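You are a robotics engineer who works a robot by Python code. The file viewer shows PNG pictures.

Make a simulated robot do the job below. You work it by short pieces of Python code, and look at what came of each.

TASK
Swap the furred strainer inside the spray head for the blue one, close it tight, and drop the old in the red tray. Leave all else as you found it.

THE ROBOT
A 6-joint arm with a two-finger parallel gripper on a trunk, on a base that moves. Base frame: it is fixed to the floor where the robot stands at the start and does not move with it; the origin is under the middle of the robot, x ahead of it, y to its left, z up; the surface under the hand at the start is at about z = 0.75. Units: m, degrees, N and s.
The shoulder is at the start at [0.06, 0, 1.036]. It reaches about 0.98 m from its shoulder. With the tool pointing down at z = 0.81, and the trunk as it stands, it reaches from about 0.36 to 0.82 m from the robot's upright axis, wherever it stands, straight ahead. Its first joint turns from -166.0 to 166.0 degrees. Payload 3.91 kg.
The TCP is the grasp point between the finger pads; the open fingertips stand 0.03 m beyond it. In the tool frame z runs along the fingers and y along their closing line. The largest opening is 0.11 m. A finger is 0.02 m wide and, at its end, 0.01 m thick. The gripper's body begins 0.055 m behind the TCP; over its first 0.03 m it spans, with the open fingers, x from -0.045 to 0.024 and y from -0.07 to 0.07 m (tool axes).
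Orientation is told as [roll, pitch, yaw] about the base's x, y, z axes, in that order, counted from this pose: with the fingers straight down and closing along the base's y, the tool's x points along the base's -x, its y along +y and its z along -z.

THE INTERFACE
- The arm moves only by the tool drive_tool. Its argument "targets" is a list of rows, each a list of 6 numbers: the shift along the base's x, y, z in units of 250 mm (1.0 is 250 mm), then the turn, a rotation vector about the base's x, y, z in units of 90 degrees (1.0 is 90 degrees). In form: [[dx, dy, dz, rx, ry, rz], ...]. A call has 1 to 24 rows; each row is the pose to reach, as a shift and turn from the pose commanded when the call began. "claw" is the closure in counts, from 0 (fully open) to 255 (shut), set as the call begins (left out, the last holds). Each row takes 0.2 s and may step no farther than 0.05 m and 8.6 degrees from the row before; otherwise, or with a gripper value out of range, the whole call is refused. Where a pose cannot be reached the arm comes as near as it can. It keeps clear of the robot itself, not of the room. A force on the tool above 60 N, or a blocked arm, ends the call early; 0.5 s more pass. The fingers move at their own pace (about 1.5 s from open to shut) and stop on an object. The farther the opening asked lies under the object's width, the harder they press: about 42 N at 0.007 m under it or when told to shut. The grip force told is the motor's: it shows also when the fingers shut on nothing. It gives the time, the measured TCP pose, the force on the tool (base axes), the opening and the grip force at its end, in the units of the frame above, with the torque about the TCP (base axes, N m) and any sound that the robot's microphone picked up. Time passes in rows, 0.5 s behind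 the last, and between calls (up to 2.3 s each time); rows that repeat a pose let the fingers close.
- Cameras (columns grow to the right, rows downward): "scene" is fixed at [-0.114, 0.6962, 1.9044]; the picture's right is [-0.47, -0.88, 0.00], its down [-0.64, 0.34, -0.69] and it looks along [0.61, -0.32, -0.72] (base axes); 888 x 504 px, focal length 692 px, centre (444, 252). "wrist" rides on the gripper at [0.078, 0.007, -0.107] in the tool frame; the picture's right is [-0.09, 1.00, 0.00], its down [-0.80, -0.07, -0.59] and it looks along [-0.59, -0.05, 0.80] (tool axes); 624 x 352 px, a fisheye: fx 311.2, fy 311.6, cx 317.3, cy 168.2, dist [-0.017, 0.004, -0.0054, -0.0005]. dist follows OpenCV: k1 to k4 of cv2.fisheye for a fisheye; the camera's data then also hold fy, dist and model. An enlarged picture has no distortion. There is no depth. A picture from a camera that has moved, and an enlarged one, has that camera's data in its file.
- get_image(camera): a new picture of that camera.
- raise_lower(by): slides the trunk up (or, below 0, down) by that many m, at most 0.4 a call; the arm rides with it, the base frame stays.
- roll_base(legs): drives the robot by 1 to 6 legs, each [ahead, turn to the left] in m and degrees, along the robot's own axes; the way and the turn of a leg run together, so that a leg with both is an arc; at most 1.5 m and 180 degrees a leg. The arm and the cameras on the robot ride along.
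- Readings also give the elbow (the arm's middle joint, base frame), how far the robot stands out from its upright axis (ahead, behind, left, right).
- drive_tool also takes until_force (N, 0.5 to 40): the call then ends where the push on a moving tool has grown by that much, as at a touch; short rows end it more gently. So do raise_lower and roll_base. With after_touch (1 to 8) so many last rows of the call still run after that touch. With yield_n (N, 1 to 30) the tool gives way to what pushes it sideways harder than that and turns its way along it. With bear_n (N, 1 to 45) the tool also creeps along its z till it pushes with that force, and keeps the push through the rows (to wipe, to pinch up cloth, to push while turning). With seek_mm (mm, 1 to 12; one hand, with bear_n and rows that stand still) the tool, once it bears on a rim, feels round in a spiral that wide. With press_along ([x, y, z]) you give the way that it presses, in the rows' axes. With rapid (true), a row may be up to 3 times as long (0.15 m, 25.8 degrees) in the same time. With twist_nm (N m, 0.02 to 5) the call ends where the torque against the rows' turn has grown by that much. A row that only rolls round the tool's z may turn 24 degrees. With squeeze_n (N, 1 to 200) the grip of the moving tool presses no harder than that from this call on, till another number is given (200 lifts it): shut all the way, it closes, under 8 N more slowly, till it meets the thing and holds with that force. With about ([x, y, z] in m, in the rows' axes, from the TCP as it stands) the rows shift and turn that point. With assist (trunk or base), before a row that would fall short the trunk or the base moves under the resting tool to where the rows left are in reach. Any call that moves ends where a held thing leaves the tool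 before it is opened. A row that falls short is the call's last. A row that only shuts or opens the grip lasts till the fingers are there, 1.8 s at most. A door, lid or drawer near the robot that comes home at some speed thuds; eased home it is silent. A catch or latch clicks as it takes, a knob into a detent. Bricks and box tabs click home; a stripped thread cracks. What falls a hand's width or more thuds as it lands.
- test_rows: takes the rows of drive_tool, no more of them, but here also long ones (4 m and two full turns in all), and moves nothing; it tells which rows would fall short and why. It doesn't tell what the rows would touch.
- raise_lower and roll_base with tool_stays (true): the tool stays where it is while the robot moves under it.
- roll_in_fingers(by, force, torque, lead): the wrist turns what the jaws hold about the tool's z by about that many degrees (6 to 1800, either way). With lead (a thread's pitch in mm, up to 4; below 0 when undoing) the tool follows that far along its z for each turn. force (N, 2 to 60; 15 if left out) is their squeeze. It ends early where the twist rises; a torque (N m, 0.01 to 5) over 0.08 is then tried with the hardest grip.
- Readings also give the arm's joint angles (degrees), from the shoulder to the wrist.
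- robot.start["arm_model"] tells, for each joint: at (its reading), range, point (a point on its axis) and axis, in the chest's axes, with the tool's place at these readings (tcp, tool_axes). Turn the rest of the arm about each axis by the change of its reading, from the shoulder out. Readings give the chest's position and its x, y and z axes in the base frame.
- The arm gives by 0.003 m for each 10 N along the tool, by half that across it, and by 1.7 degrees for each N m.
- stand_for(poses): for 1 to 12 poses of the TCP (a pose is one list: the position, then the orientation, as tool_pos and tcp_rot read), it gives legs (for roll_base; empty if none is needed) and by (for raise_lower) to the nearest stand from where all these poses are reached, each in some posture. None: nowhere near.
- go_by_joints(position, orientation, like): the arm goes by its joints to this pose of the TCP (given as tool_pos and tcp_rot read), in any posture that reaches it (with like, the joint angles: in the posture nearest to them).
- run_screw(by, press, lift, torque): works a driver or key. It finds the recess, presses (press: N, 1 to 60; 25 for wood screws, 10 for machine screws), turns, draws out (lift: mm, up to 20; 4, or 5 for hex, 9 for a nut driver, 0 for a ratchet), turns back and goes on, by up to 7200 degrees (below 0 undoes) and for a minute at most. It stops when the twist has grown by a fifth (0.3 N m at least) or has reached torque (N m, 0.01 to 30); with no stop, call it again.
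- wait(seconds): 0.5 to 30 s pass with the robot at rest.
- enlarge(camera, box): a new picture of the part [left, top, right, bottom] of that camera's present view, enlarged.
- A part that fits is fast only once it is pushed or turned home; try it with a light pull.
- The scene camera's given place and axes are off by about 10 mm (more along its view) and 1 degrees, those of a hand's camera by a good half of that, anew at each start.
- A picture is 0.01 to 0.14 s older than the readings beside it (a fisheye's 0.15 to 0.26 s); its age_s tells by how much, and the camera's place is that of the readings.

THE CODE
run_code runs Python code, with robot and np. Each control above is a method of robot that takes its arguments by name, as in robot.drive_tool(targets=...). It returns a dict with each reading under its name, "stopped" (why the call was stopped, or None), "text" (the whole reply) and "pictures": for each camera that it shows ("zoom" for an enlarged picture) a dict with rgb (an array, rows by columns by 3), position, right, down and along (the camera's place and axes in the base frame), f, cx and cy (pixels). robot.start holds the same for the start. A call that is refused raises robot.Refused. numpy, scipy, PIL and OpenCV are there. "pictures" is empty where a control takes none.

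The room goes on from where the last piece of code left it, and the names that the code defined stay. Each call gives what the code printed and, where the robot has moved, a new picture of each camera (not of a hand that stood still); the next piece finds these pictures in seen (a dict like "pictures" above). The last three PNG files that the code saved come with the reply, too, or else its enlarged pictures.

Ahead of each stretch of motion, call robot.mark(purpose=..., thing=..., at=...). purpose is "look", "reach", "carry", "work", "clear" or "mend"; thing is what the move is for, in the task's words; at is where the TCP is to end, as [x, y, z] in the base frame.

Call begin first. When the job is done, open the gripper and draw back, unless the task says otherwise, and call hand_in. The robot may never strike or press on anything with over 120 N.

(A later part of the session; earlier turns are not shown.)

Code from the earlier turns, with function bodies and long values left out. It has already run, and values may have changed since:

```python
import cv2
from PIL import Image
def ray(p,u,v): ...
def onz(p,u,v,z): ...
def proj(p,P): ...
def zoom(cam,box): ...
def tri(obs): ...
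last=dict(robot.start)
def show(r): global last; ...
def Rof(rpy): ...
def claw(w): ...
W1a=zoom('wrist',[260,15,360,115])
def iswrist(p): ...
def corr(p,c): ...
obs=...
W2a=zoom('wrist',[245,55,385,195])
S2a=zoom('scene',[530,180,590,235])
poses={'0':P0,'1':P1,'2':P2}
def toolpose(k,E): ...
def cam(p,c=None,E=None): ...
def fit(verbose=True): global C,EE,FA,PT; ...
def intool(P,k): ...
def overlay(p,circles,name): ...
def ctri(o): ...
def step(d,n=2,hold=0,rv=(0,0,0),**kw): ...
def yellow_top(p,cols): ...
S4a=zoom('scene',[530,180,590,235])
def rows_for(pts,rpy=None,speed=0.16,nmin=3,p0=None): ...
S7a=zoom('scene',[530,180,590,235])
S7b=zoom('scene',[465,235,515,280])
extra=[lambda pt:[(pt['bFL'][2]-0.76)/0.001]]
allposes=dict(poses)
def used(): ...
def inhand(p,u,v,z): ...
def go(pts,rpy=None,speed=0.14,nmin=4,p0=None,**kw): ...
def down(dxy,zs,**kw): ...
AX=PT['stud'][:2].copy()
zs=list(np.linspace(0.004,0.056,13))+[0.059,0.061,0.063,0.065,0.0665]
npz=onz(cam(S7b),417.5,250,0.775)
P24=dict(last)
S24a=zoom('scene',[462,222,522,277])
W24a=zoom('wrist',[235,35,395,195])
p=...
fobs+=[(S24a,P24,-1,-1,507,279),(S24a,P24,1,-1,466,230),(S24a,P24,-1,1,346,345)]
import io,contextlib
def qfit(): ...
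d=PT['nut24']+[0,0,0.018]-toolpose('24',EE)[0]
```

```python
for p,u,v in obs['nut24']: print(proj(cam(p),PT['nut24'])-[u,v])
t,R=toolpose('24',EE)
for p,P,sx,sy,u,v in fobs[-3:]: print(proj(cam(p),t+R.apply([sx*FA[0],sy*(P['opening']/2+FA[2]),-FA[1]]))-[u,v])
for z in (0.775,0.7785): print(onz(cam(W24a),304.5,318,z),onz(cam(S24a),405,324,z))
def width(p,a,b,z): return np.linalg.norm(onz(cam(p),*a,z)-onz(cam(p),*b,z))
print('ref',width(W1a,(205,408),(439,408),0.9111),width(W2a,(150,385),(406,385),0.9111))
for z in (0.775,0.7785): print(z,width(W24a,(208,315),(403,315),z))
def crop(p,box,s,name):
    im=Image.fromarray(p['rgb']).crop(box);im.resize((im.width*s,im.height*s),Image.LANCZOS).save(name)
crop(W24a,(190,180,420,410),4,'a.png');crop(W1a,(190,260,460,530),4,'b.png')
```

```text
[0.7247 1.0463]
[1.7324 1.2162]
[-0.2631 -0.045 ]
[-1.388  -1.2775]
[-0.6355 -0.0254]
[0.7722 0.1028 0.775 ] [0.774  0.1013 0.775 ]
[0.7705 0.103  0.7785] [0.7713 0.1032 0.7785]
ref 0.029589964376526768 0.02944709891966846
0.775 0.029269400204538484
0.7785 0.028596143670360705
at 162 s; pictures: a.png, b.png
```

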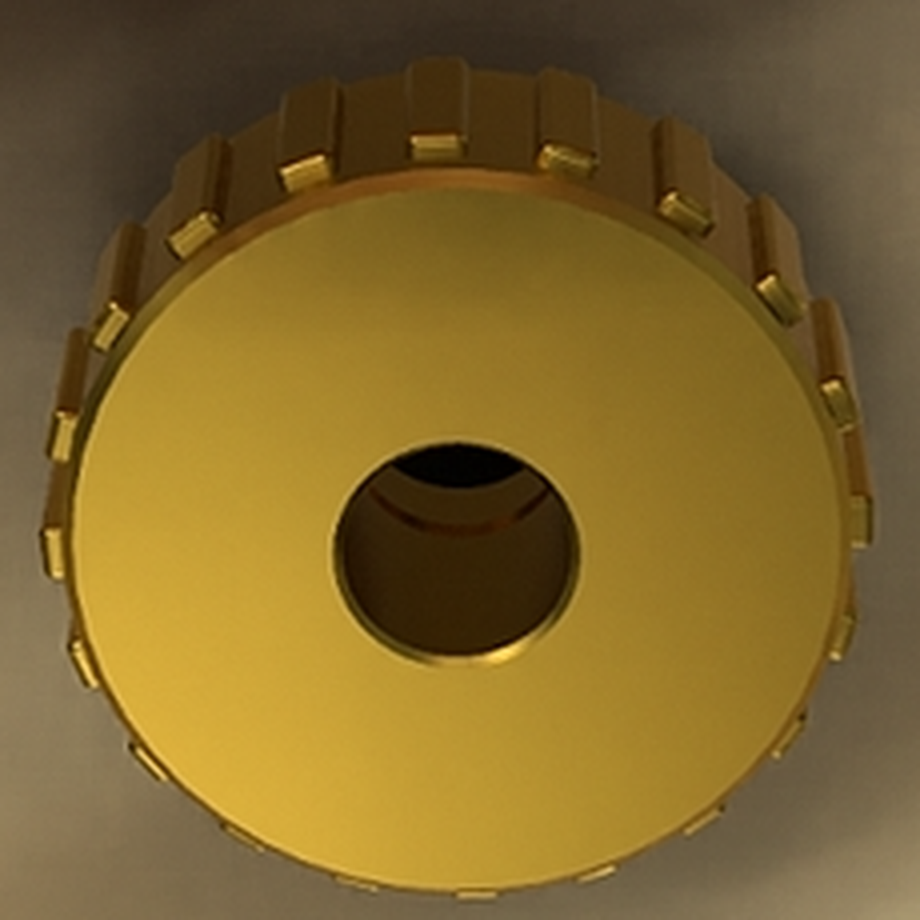

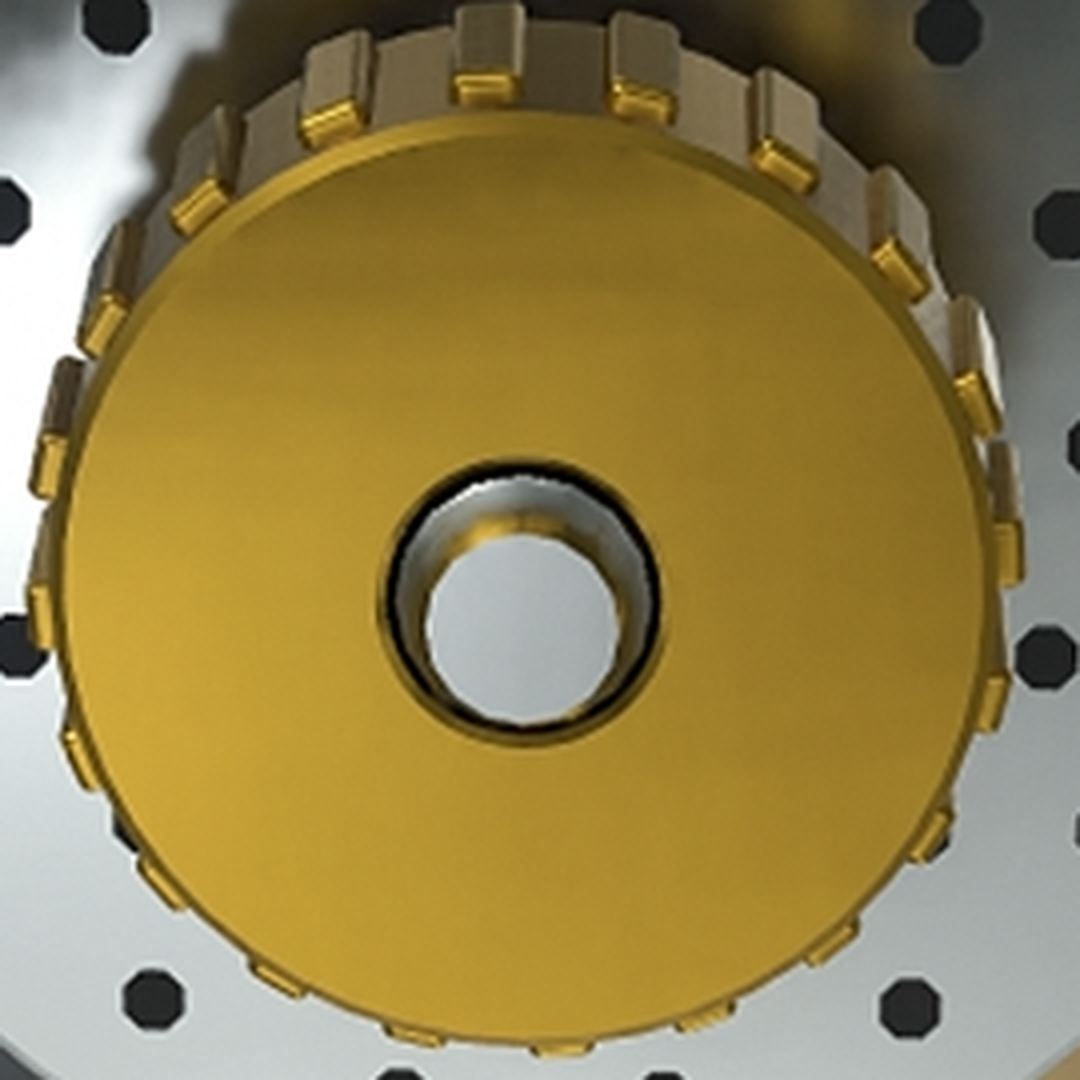

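```python
W24b=zoom('wrist',[235,35,395,195]);W24b['pose']='24'
def match(p,q,u,v,h=40):
    a=cv2.cvtColor(p['rgb'],cv2.COLOR_RGB2GRAY);b=cv2.cvtColor(q['rgb'],cv2.COLOR_RGB2GRAY)
    iu,iv=int(u),int(v);m=cv2.matchTemplate(b,a[iv-h:iv+h,iu-h:iu+h],cv2.TM_CCOEFF_NORMED)
    _,s,_,l=cv2.minMaxLoc(m);return l[0]+h+u-iu,l[1]+h+v-iv,s
u,v,s=match(W24a,W24b,304.5,318);print(u,v,s,W24b['position']-W24a['position'])
del obs['nut24'];fobs=fobs[:-3]
d=onz(cam(W24b),u,v,0.775)+[0,0,0.018]-toolpose('24',EE)[0];print(d)
assert np.linalg.norm(d[:2])<0.006
p=np.array(last['tool_pos'])
robot.mark(purpose='reach',thing='brass nut',at=[0.7725,0.1025,0.793])
r=go([p+d*[0.8,0.8,1]],speed=0.03,rpy=[0.1,0,0])
P25=dict(last);poses['25']=P25
W25a=zoom('wrist',[245,55,385,195]);W25a['pose']='25'
```

```text
304.5 318 0.9997929930686951 [0. 0. 0.]
[-0.0036  0.0023 -0.023 ]
{'t': 162.8, 'tool_pos': [0.7734, 0.1026, 0.7918], 'tcp_rot': [-0.1, 0.1, 0.0], 'force': [0.3, 0.7, 0.0], 'wrist_torque': [0.07, -0.02, 0.02], 'opening': 0.044, 'grasp_force': 0.1, 'stopped': None}
['joint angles: [-8.3, 67.3, 0.0, 53.7, -0.1, 59.0, 8.3]', "joints allow a turn about the tool's z of: [160.0, -180.0]"]
at 163 s; pictures: scene, wrist, 124_zoom.png, 126_zoom.png
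```

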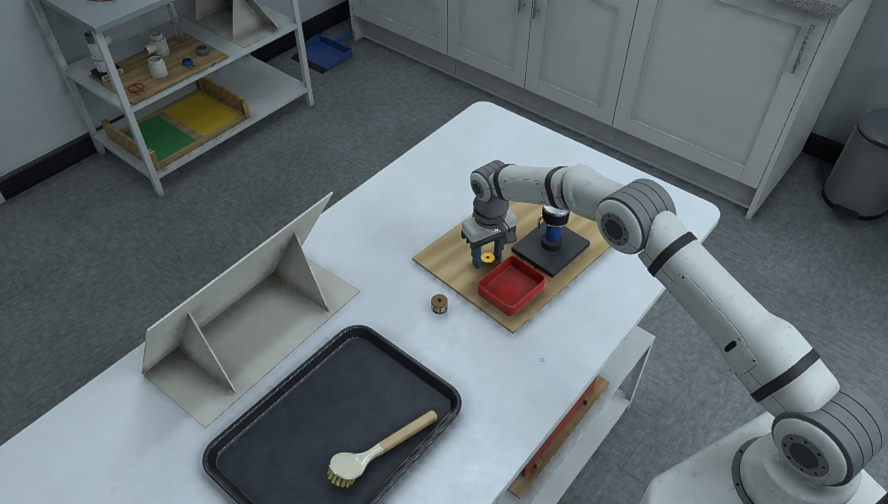

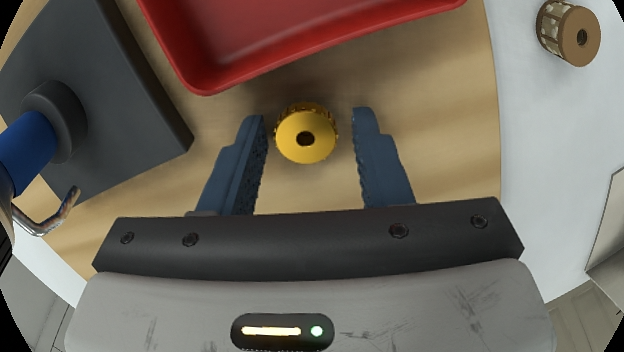

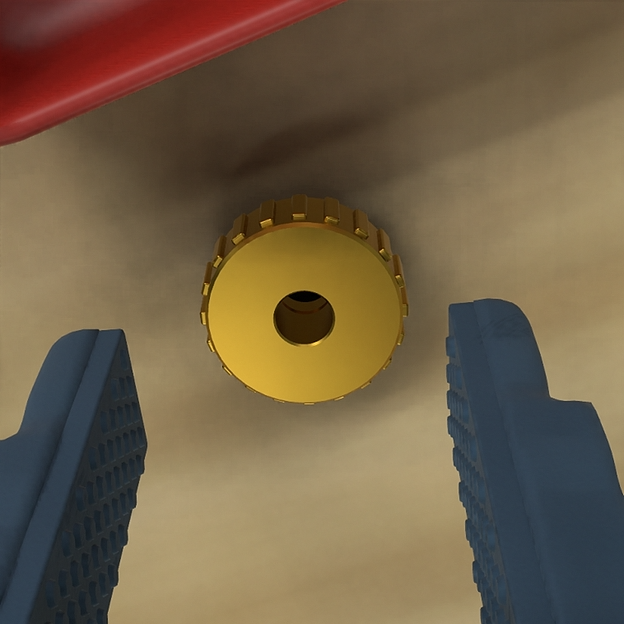

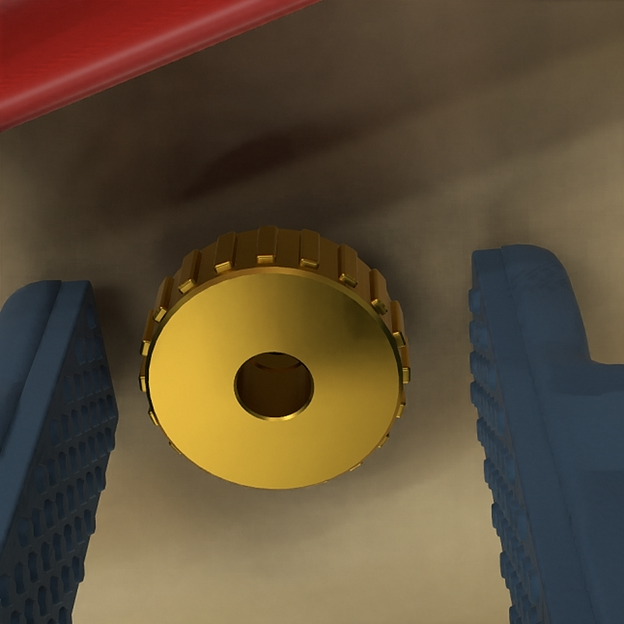

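```python
print(inhand(W25a,274,386,-0.018))
r=step([-0.0002,-0.0008,0],n=1,hold=3,claw=255,squeeze_n=18)
if last['opening']>0.032: r=step([0,0,0],n=1,claw=255)
P26=dict(last);poses['26']=P26
W26a=zoom('wrist',[245,55,385,195]);W26a['pose']='26'
assert last['grasp_force']>8 and 0.026<last['opening']<0.032
robot.mark(purpose='carry',thing='brass nut: onto the stud',at=[*AX,0.937])
r=go([[0.772,0.10,0.86],[0.762,0.06,0.94],[0.745,-0.015,0.968],[*AX,0.954]],speed=0.10)
P27=dict(last);poses['27']=P27
S27a=zoom('scene',[530,172,590,227]);W27a=zoom('wrist',[235,35,395,195])
for p in (S27a,W27a): p['pose']='27'
```

```text
[-0.     -0.0013 -0.018 ]
{'t': 164.5, 'tool_pos': [0.772, 0.1033, 0.7937], 'tcp_rot': [-0.1, 0.2, 0.0], 'force': [-0.9, -0.2, 0.6], 'wrist_torque': [0.0, 0.0, 0.0], 'opening': 0.0287, 'grasp_force': 16.4, 'stopped': None}
['mean force: [-0.75, -0.12, 0.86]', 'joint angles: [-8.2, 67.1, 0.0, 53.8, -0.1, 59.1, 8.2]', "joints allow a turn about the tool's z of: [160.0, -180.0]"]
{'t': 167.8, 'tool_pos': [0.742, -0.0472, 0.9523], 'tcp_rot': [-0.1, 0.2, 0.0], 'force': [0.0, -0.1, -0.2], 'wrist_torque': [-0.03, 0.03, 0.01], 'opening': 0.0287, 'grasp_force': 15.7, 'stopped': None}
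['joint angles: [4.0, 49.2, 0.0, 64.0, -0.1, 66.9, -3.9]', "joints allow a turn about the tool's z of: [170.0, -160.0]"]
at 168 s; pictures: scene, wrist, 129_zoom.png, 131_zoom.png, 132_zoom.png
```

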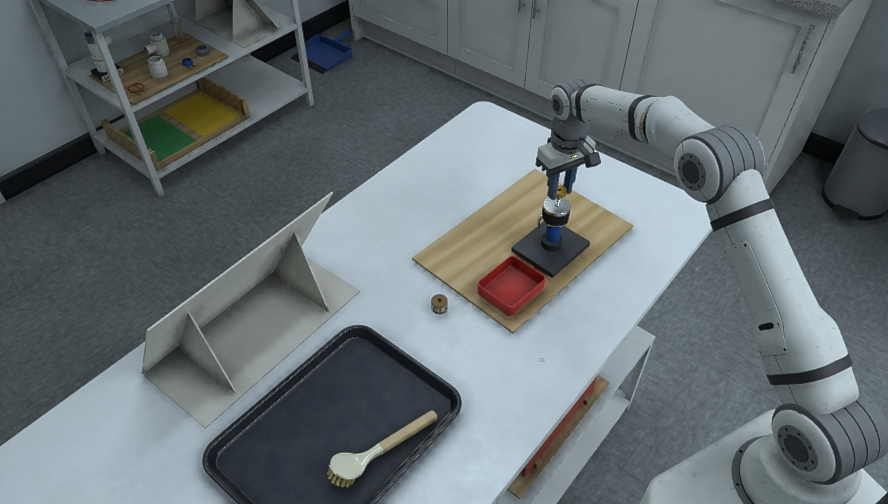

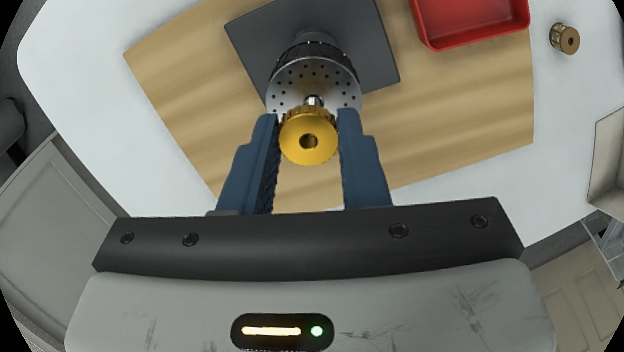

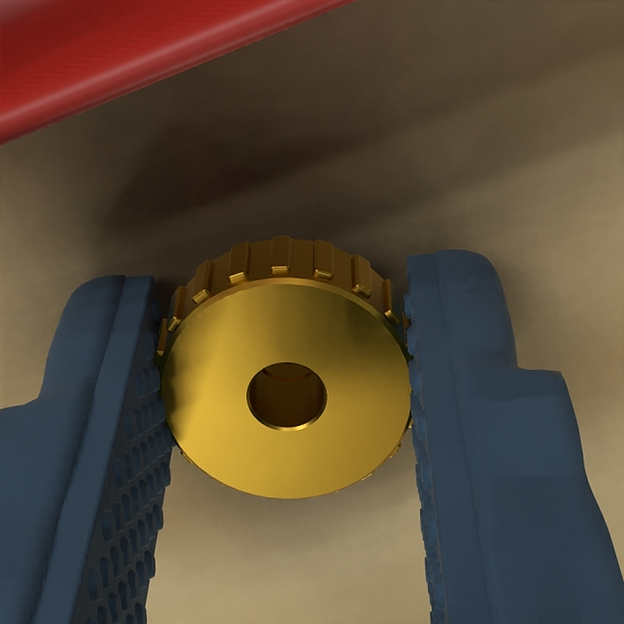

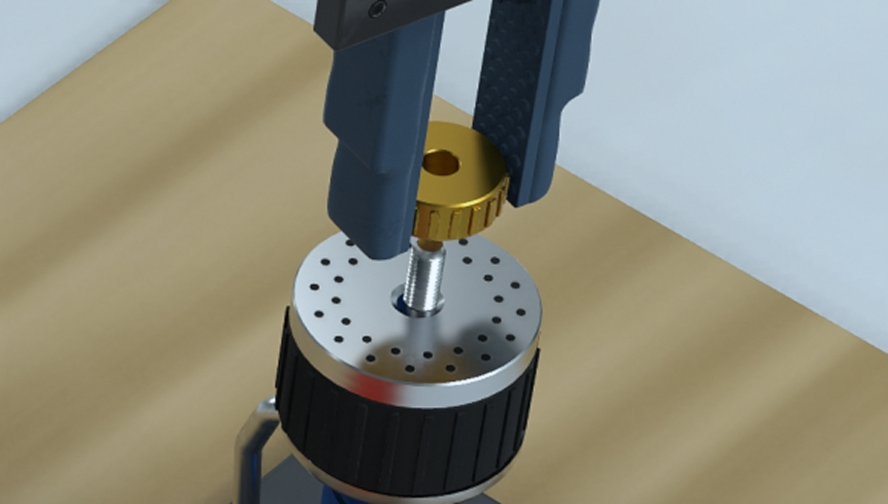

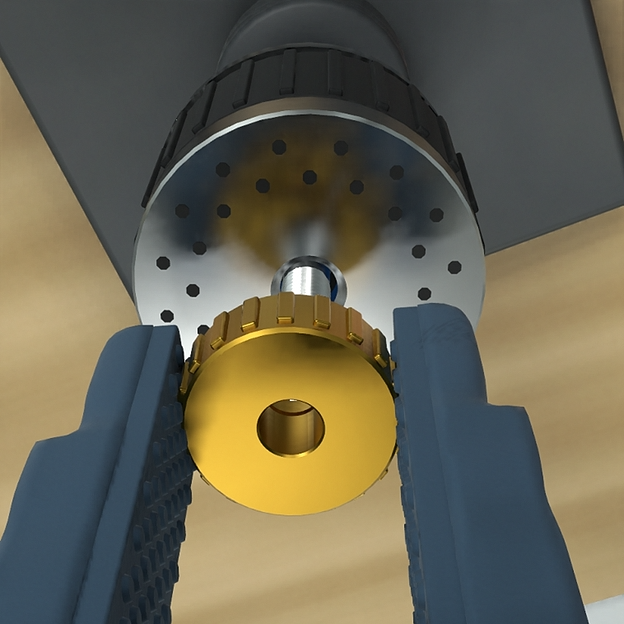

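```python
r=show(robot.wait(seconds=1.0))
P28=dict(last);poses['28']=P28
S28a=zoom('scene',[530,172,590,227]);W28a=zoom('wrist',[235,35,395,195])
for p in (S28a,W28a): p['pose']='28'
print(match(W27a,W28a,310,177,60),match(S27a,S28a,441,162))
```

```text
{'t': 168.8, 'tool_pos': [0.742, -0.0472, 0.9523], 'tcp_rot': [-0.1, 0.2, 0.0], 'force': [-0.2, -0.4, 0.1], 'wrist_torque': [0.0, 0.01, -0.01], 'opening': 0.0287, 'grasp_force': 15.9, 'stopped': None}
['mean force: [-0.29, 0.04, -0.63]', 'joint angles: [4.0, 49.2, 0.0, 63.9, -0.1, 66.9, -3.9]']
(310, 174, 0.9835274815559387) (441, 161, 0.9943397045135498)
at 169 s; pictures: scene, wrist, 135_zoom.png, 136_zoom.png
```

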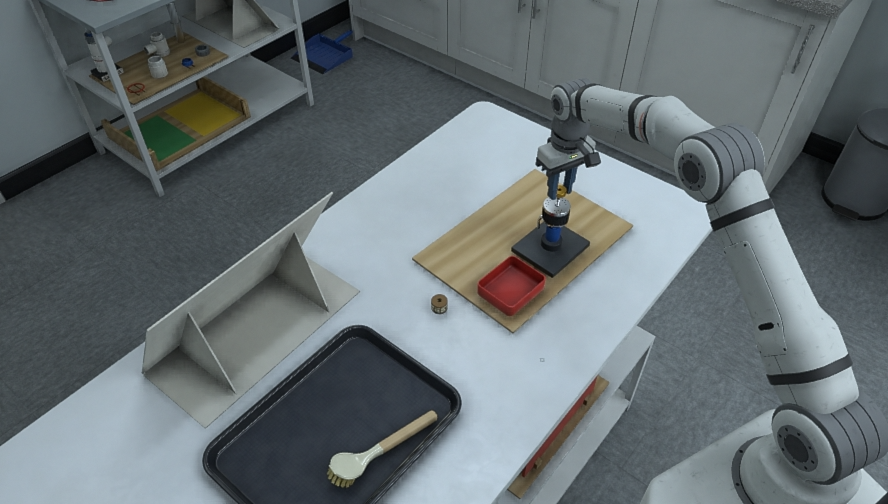

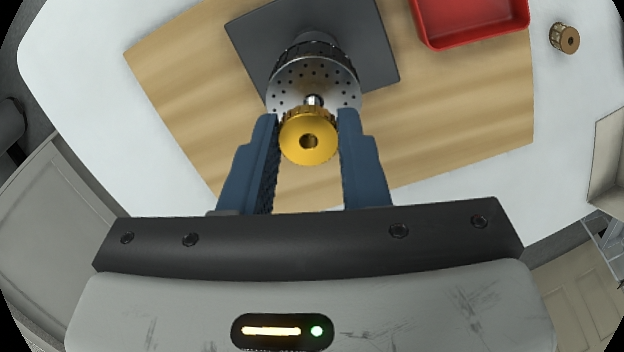

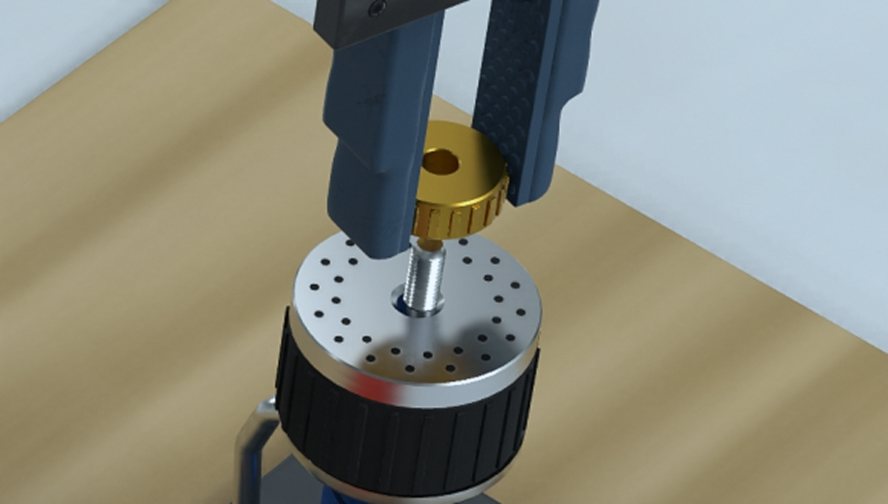

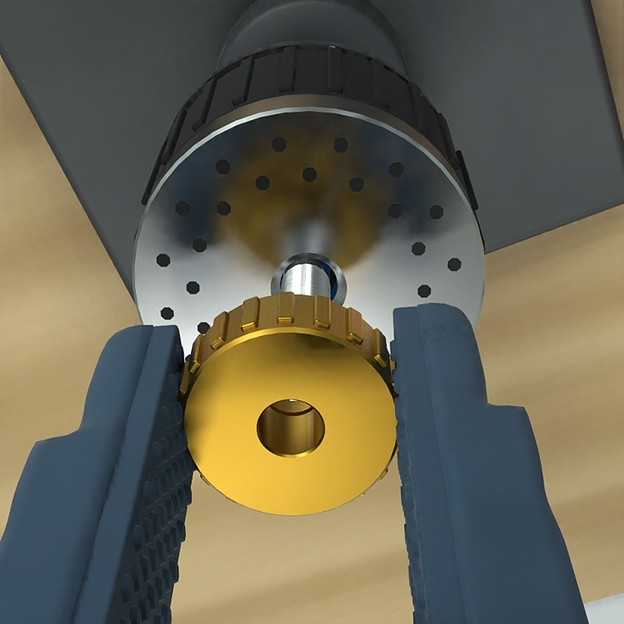

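```python
for k in ('24','25','26','27'): allposes[k]=poses.pop(k)
obs['nut28']=[(W28a,291,428),(S28a,441,161)]
obs['cap28']=[(W28a,309,287),(S28a,417.5,299)]
obs['hole28']=[(W28a,310,174.5),(S28a,484.5,357.5)]
fobs+=[(S28a,P28,-1,-1,516,208),(S28a,P28,-1,1,409,251)]
print(onz(cam(W28a),310,174.5,0.8957),proj(cam(S28a),onz(cam(W28a),310,174.5,0.8957)),proj(cam(S28a),onz(cam(W28a),309,287,0.8957)))
del obs['hole28']
crop(W28a,(250,230,370,330),7,'a.png');crop(S28a,(360,110,540,340),4,'b.png')
extra.append(lambda pt:[(pt['cap28'][2]-pt['caphole'][2])/0.0002])
qfit()
print(PT['nut28'],PT['cap28'],PT['stud'],toolpose('28',EE)[0],intool(PT['nut28'],'28'))
print(inhand(W28a,291,428,-0.0185),width(W28a,(184,420),(398,420),PT['nut28'][2]))
```

```text
[ 0.7218 -0.043   0.8957] [455.5085 347.9956] [415.8413 298.5528]
cost 66.01911195047677 318 maxres 2.586599000379749 C [-0.00
[ 0.7422 -0.0476  0.9355] [ 0.7399 -0.0453  0.8955] [ 0.739  -0.0455  0.9135] [ 0.7416 -0.0477  0.9524] [ 0.0007  0.0002 -0.0169]
[ 0.0017  0.     -0.0185] 0.02880998223018489
at 169 s; pictures: a.png, b.png
```

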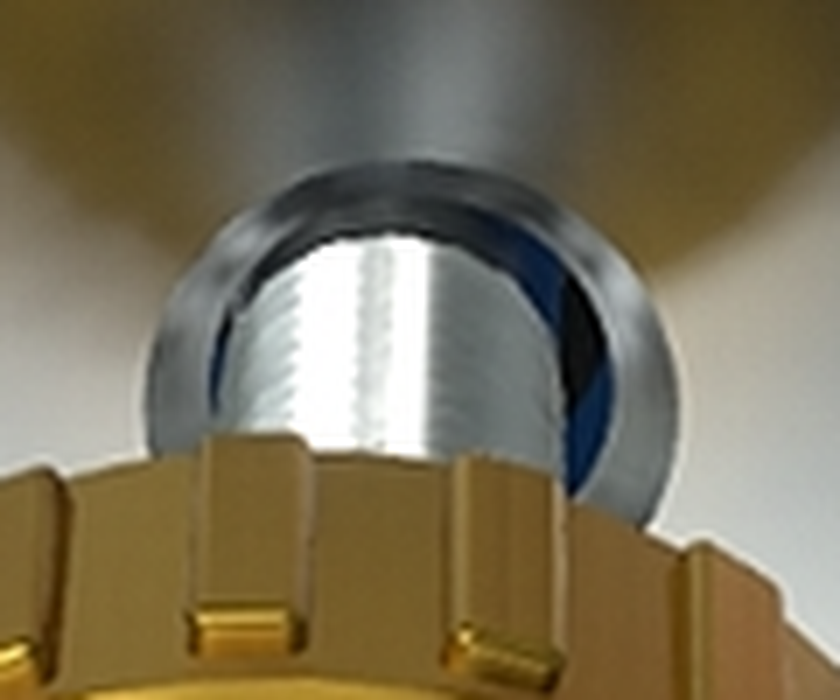

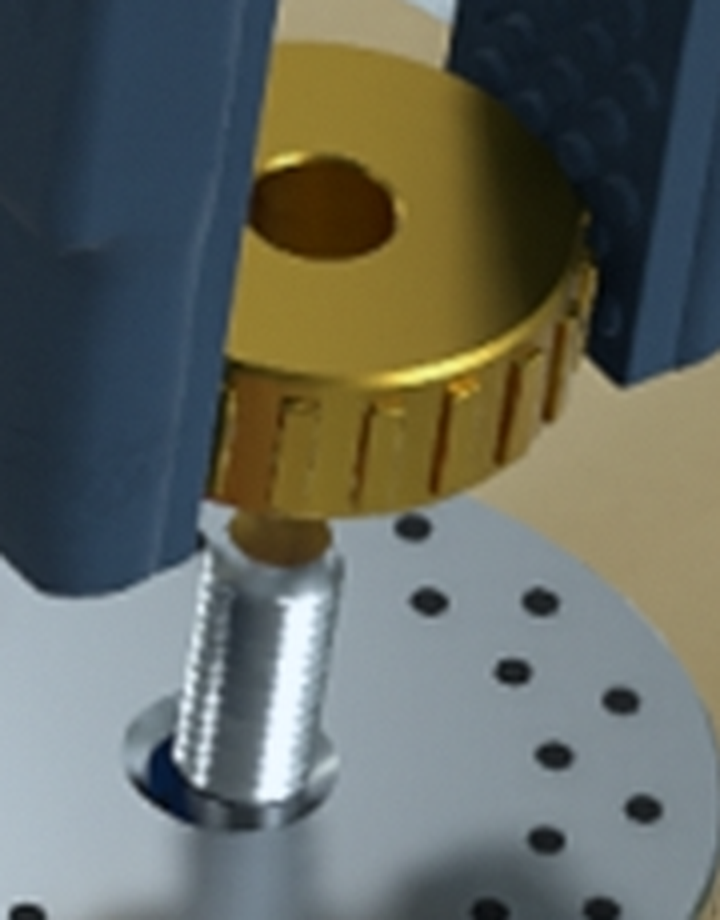

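```python
robot.mark(purpose='carry',thing='brass nut: onto the stud',at=[0.738,-0.0455,0.937])
r=step([-0.0034,0.002,-0.0025],n=4)
P29=dict(last);poses['29']=P29
S29a=zoom('scene',[530,172,590,227]);W29a=zoom('wrist',[235,35,395,195])
for p in (S29a,W29a): p['pose']='29'
u,v,s=match(W28a,W29a,310,174.5,22);print(u,v,s)
h0=onz(cam(W28a),310,174.5,0.8956);h1=onz(cam(W29a),u,v,0.8956)
t29=np.array(P29['tool_pos'])+(h0-h1);print('hand',t29,'moved',t29-toolpose('28',EE)[0])
u,v,s=match(S28a,S29a,441,161);print(u,v,s,onz(cam(S29a),u,v,t29[2]-0.0175))
```

```text
{'t': 169.8, 'tool_pos': [0.7361, -0.0462, 0.9497], 'tcp_rot': [-0.1, 0.2, 0.0], 'force': [-1.2, 0.1, -0.8], 'wrist_torque': [0.01, -0.03, 0.0], 'opening': 0.0287, 'grasp_force': 15.7, 'stopped': None}
['joint angles: [3.9, 48.5, 0.0, 65.8, -0.1, 65.8, -3.8]', "joints allow a turn about the tool's z of: [170.0, -160.0]"]
444 291.5 0.7602219581604004
hand [ 0.7218 -0.0675  0.9497] moved [-0.0198 -0.0199 -0.0027]
446 187 0.984041690826416 [ 0.7371 -0.0458  0.9322]
at 170 s; pictures: scene, wrist, 139_zoom.png, 140_zoom.png
```

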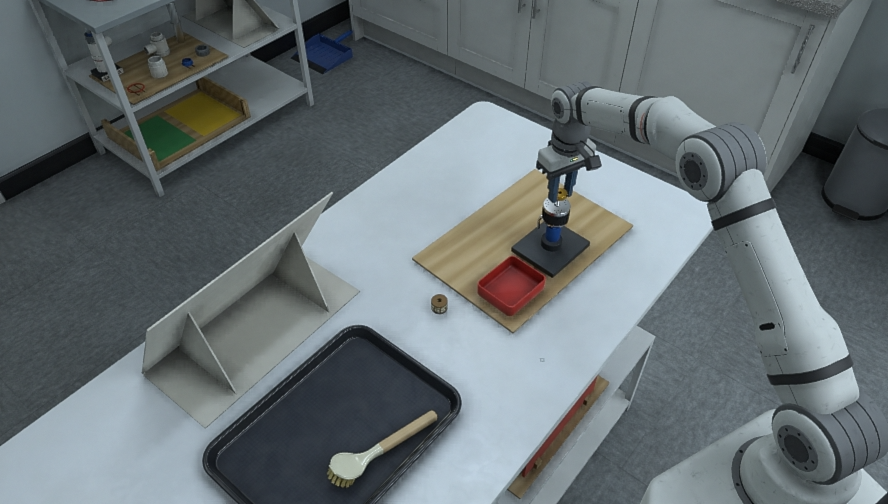

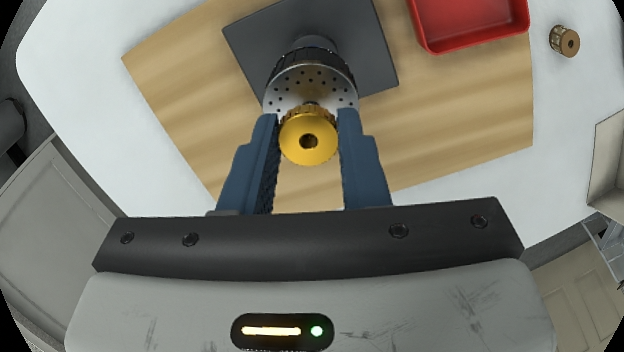

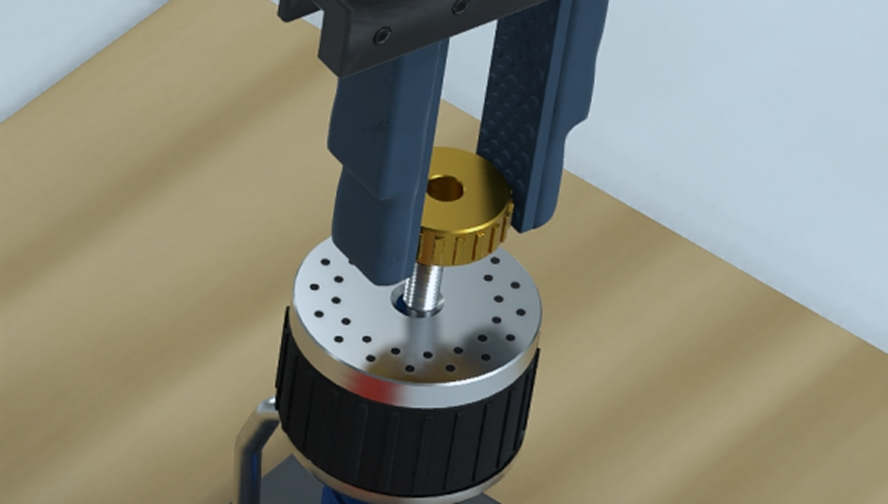

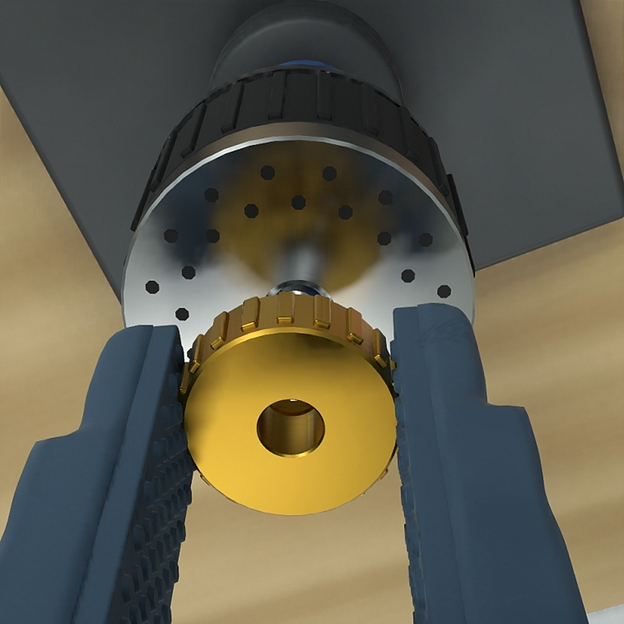

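```python
h1=onz(cam(W29a),298.5,202.5,0.8956)
t29=np.array(P29['tool_pos'])+(h0-h1);n29=t29+[0.0015,0,-0.0183];print(t29,n29,PT['stud']-n29)
d=(PT['stud']-n29)[:2]
assert np.linalg.norm(d)<0.002
r=down(d*0.7,[0.001,0.002,0.0035,0.005,0.0065,0.008,0.0095,0.011,0.0125,0.014,0.0155,0.017,0.0185],until_force=4)
P30=dict(last);poses['30']=P30
S30a=zoom('scene',[530,180,590,235]);W30a=zoom('wrist',[245,55,385,195])
for p in (S30a,W30a): p['pose']='30'
```

```text
[ 0.7383 -0.0457  0.9497] [ 0.7398 -0.0457  0.9314] [-0.0008  0.0001 -0.0179]
{'t': 171.5, 'tool_pos': [0.7344, -0.0452, 0.947], 'tcp_rot': [-0.1, 0.1, 0.0], 'force': [0.3, 0.5, 0.9], 'wrist_torque': [0.02, 0.01, 0.02], 'opening': 0.0287, 'grasp_force': 15.5, 'stopped': "stopped in row 6: the force on the tool changed by as much as was asked; the commanded pose now lies on the row's line, as far along as the tool got"}
['joint angles: [3.8, 48.4, 0.0, 66.4, -0.1, 65.3, -3.7]', "joints allow a turn about the tool's z of: [170.0, -160.0]", "stopped in row 6: the force on the tool changed by as much as was asked; the commanded pose now lies on the row's line, as far along as the tool got"]
at 171 s; pictures: scene, wrist, 143_zoom.png, 144_zoom.png
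```

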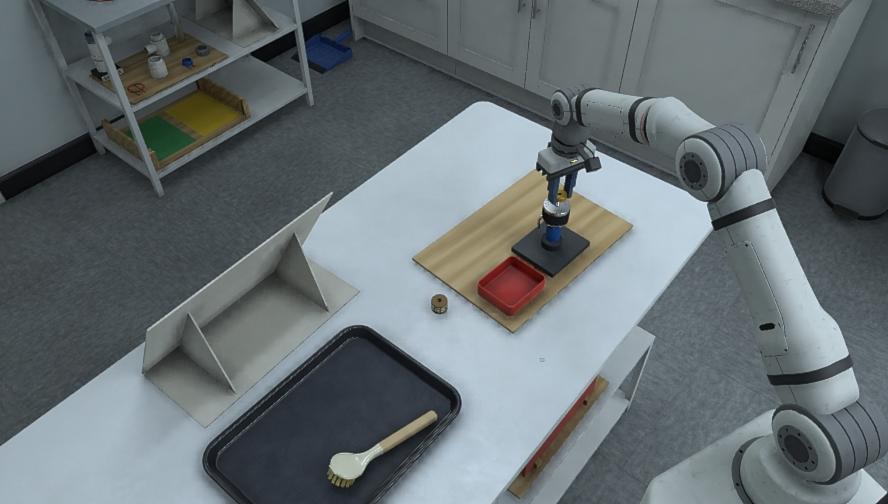

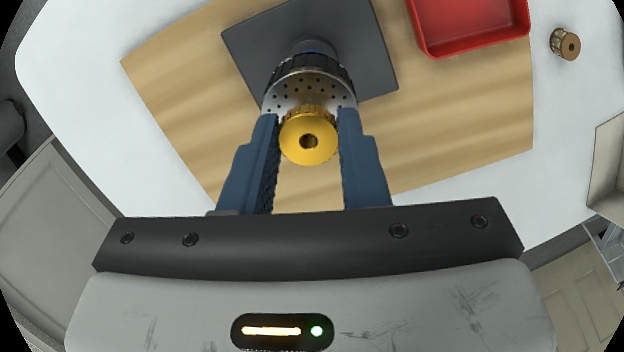

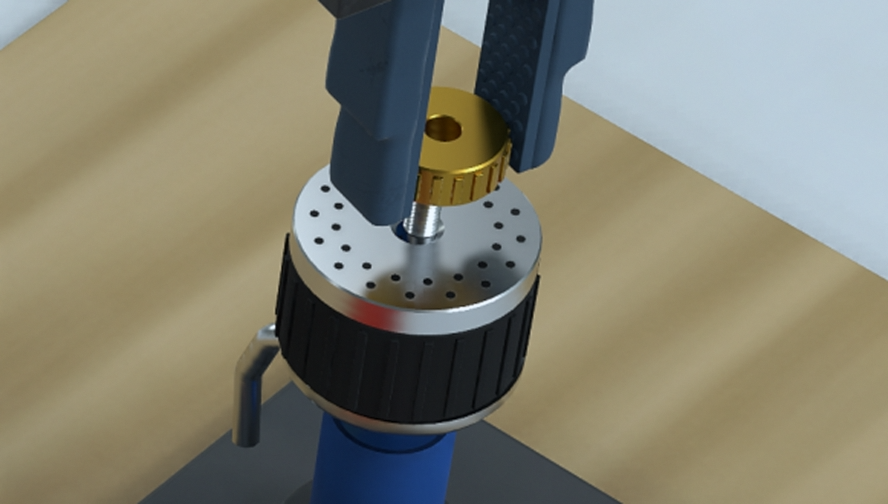

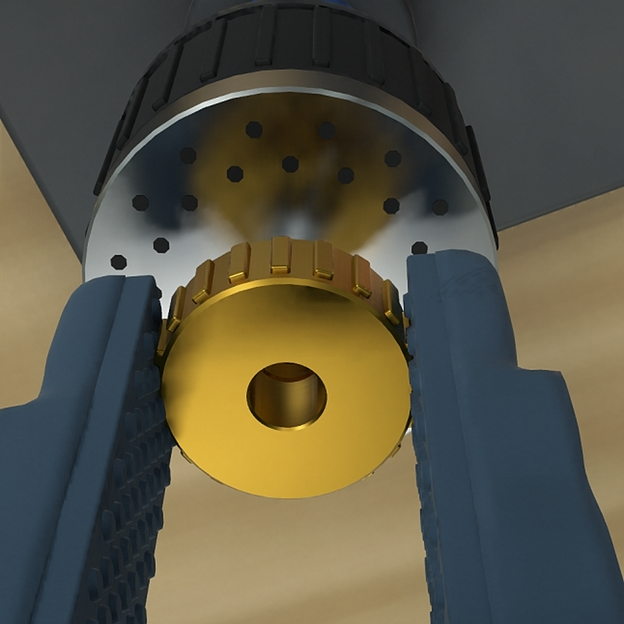

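```python
h1=onz(cam(W30a),290.5,164,0.8956)
t30=np.array(P30['tool_pos'])+(h0-h1);print(t30)
u,v,s=match(S28a,S30a,441,161);print(u,v,s)
for z in (0.928,0.929,0.930): print(z,onz(cam(S30a),u,v,z))
print('ref first',onz(cam(S2a),428.5,177.5,0.9111),onz(cam(S7a),430.5,168.5,0.9135))
poses['4']=allposes['4']
for z in (0.920,0.921,0.922): print('came off',onz(cam(S4a),434.5,145,z))
del poses['4']
n=np.array([0.7368,-0.0455,0.929])
overlay(S30a,[([*AX,0.929],0.015,(255,0,0)),([*AX,0.929],0.0044,(0,0,255)),([*AX,0.9185],0.015,(0,255,0))],'a.png')
```

```text
[ 0.735  -0.0447  0.947 ]
444 127 0.9841338992118835
0.928 [ 0.7372 -0.046   0.928 ]
0.929 [ 0.7364 -0.0452  0.929 ]
0.93 [ 0.7355 -0.0444  0.93  ]
ref first [ 0.7393 -0.0455  0.9111] [ 0.7395 -0.0459  0.9135]
came off [ 0.7401 -0.0465  0.92  ]
came off [ 0.7393 -0.0458  0.921 ]
came off [ 0.7384 -0.045   0.922 ]
at 171 s; pictures: a.png
```

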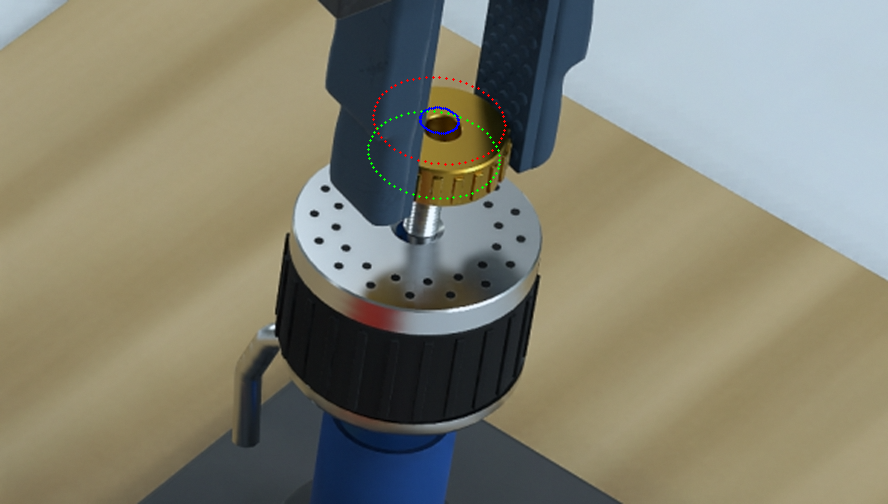

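```python
robot.mark(purpose='carry',thing='brass nut: onto the stud',at=[0.7375,-0.0455,0.937])
r=step([0.0022,-0.0004,0],n=6,hold=7,bear_n=3)
P31=dict(last);poses['31']=P31
S31a=zoom('scene',[530,180,590,235]);W31a=zoom('wrist',[245,55,385,195])
for p in (S31a,W31a): p['pose']='31'
```

```text
{'t': 174.2, 'tool_pos': [0.7378, -0.046, 0.9452], 'tcp_rot': [-0.1, 0.0, 0.0], 'force': [2.2, -1.4, 1.7], 'wrist_torque': [-0.03, -0.1, 0.01], 'opening': 0.0287, 'grasp_force': 16.0, 'stopped': None}
['mean force: [0.92, -0.29, 1.53]', 'joint angles: [3.8, 48.9, 0.0, 65.7, -0.1, 65.3, -3.8]', "joints allow a turn about the tool's z of: [170.0, -160.0]"]
at 174 s; pictures: scene, wrist, 147_zoom.png, 148_zoom.png
```

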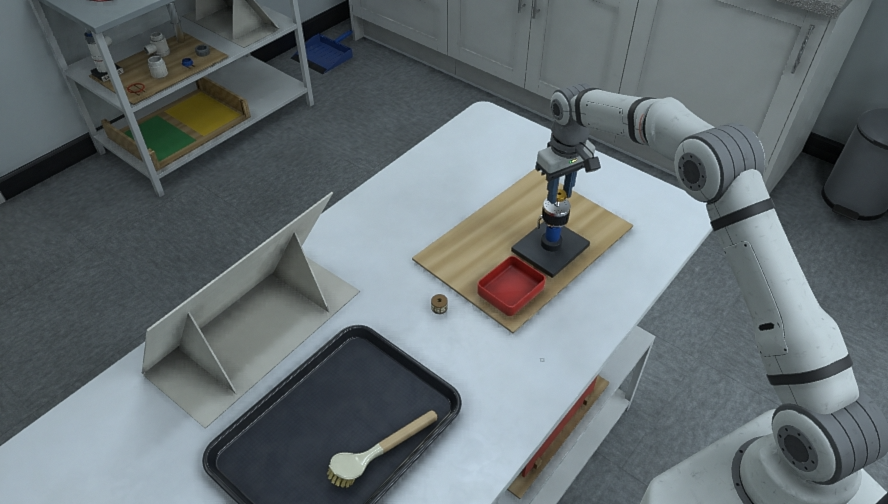

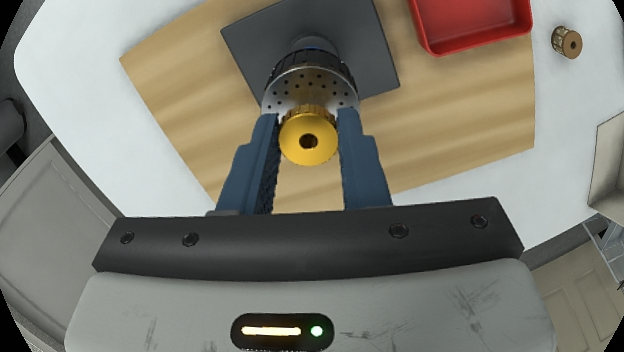

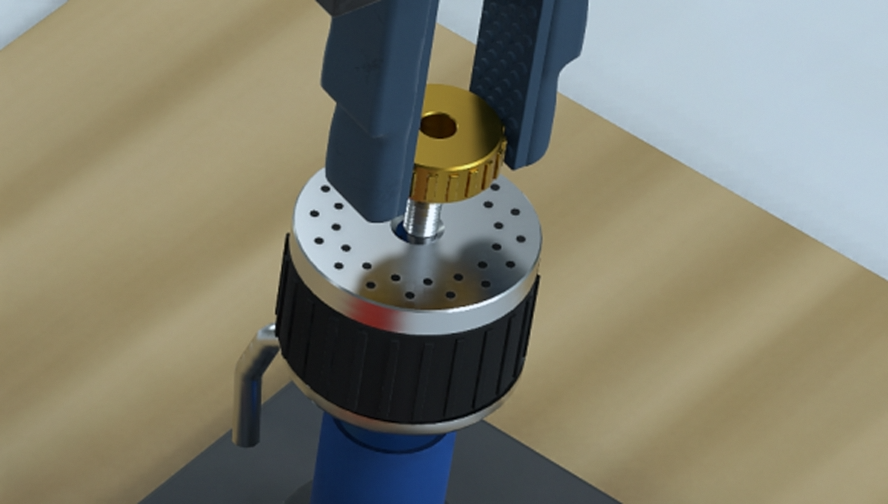

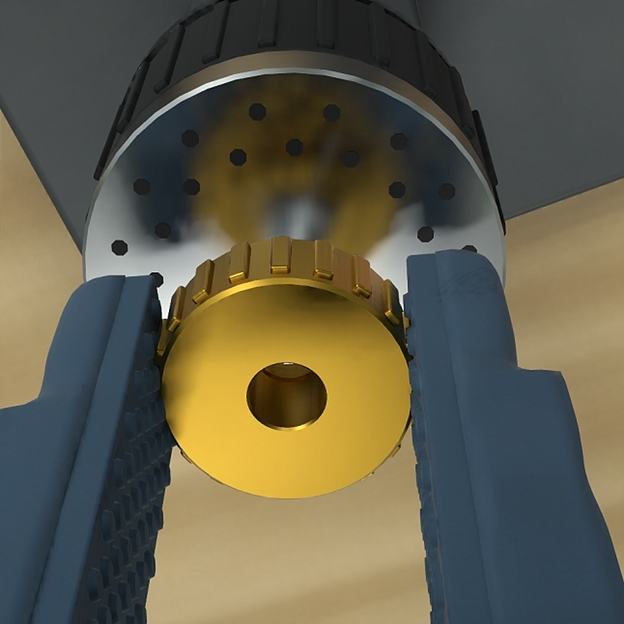

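```python
u,v,s=match(S28a,S31a,441,161);print(u,v,s,onz(cam(S31a),u,v,0.9272))
r=down([0.0003,-0.0001],list(np.arange(1,10)*0.0015),until_force=6)
P32=dict(last);poses['32']=P32
S32a=zoom('scene',[530,180,590,235]);W32a=zoom('wrist',[245,55,385,195])
for p in (S32a,W32a): p['pose']='32'
def nutz(p,u,v):
    o,d=ray(cam(p),u,v);a=np.array([0.7393,-0.0456]);k=((a-o[:2])@d[:2])/(d[:2]@d[:2]);return o+k*d
u,v,s=match(S28a,S32a,441,161);print(u,v,s,nutz(S32a,u,v))
```

```text
439 125 0.9836410880088806 [ 0.7391 -0.046   0.9272]
{'t': 176.4, 'tool_pos': [0.7367, -0.0458, 0.9352], 'tcp_rot': [-0.1, 0.2, 0.0], 'force': [-1.3, 0.3, -1.8], 'wrist_torque': [0.0, -0.02, -0.01], 'opening': 0.0287, 'grasp_force': 15.8, 'stopped': "stopped in row 8: the force on the tool changed by as much as was asked; the commanded pose now lies on the row's line, as far along as the tool got"}
['joint angles: [3.8, 49.7, 0.0, 65.9, -0.1, 64.4, -3.8]', "joints allow a turn about the tool's z of: [170.0, -160.0]", "stopped in row 8: the force on the tool changed by as much as was asked; the commanded pose now lies on the row's line, as far along as the tool got"]
433 160 0.7294105887413025 [ 0.7391 -0.0459  0.9165]
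at 176 s; pictures: scene, wrist, 151_zoom.png, 152_zoom.png
```

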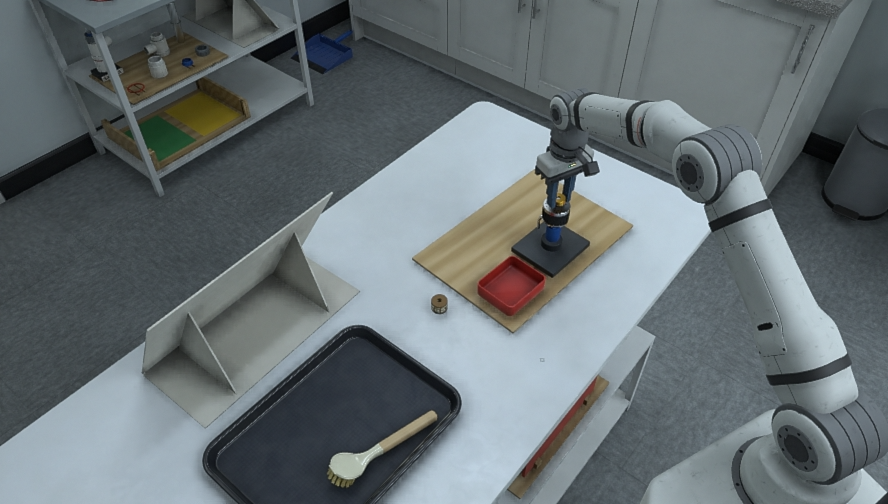

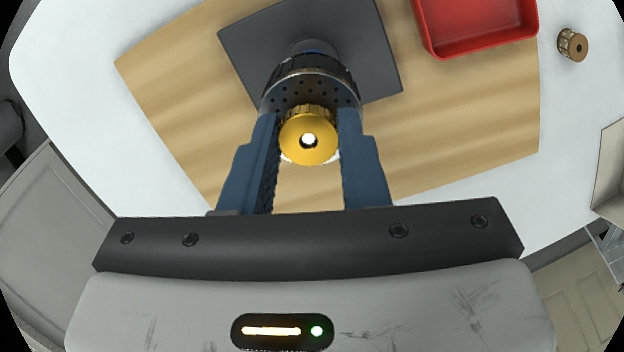

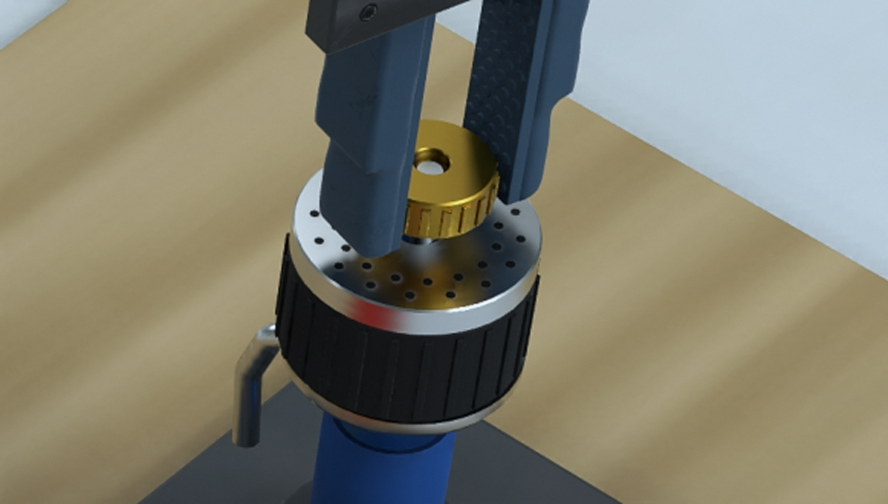

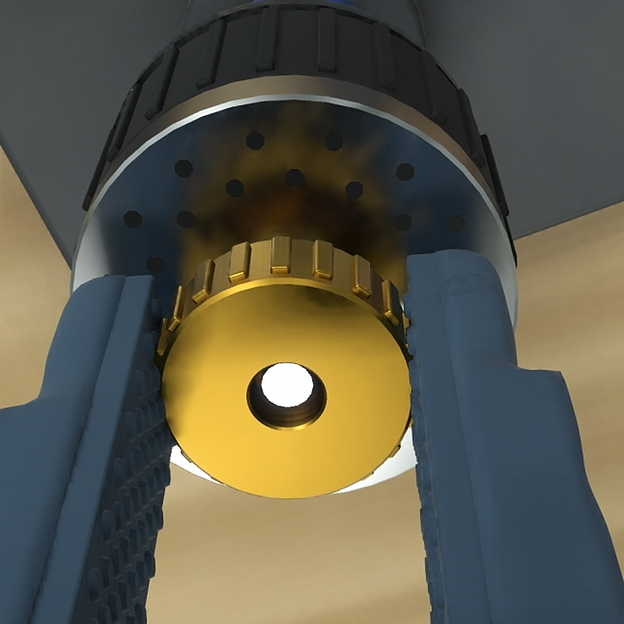

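```python
robot.mark(purpose='work',thing='brass nut: screw down',at=[0.739,-0.0456,0.929])
r=step([0,0,0],n=15,rv=(0,0,-120),about=[0.0017,0,0],bear_n=3,twist_nm=0.3)
S33a=zoom('scene',[530,180,590,235]);W33a=zoom('wrist',[245,55,385,195])
```

```text
{'t': 179.9, 'tool_pos': [0.7404, -0.0463, 0.9327], 'tcp_rot': [0.0, -0.2, -120.2], 'force': [0.5, -0.6, 3.6], 'wrist_torque': [0.02, -0.01, 0.04], 'opening': 0.0287, 'grasp_force': 16.0, 'stopped': None}
['joint angles: [3.7, 50.2, 0.0, 65.2, -0.2, 64.7, 116.6]', "joints allow a turn about the tool's z of: [50.0, -280.0]"]
at 180 s; pictures: scene, wrist, 155_zoom.png, 156_zoom.png
```

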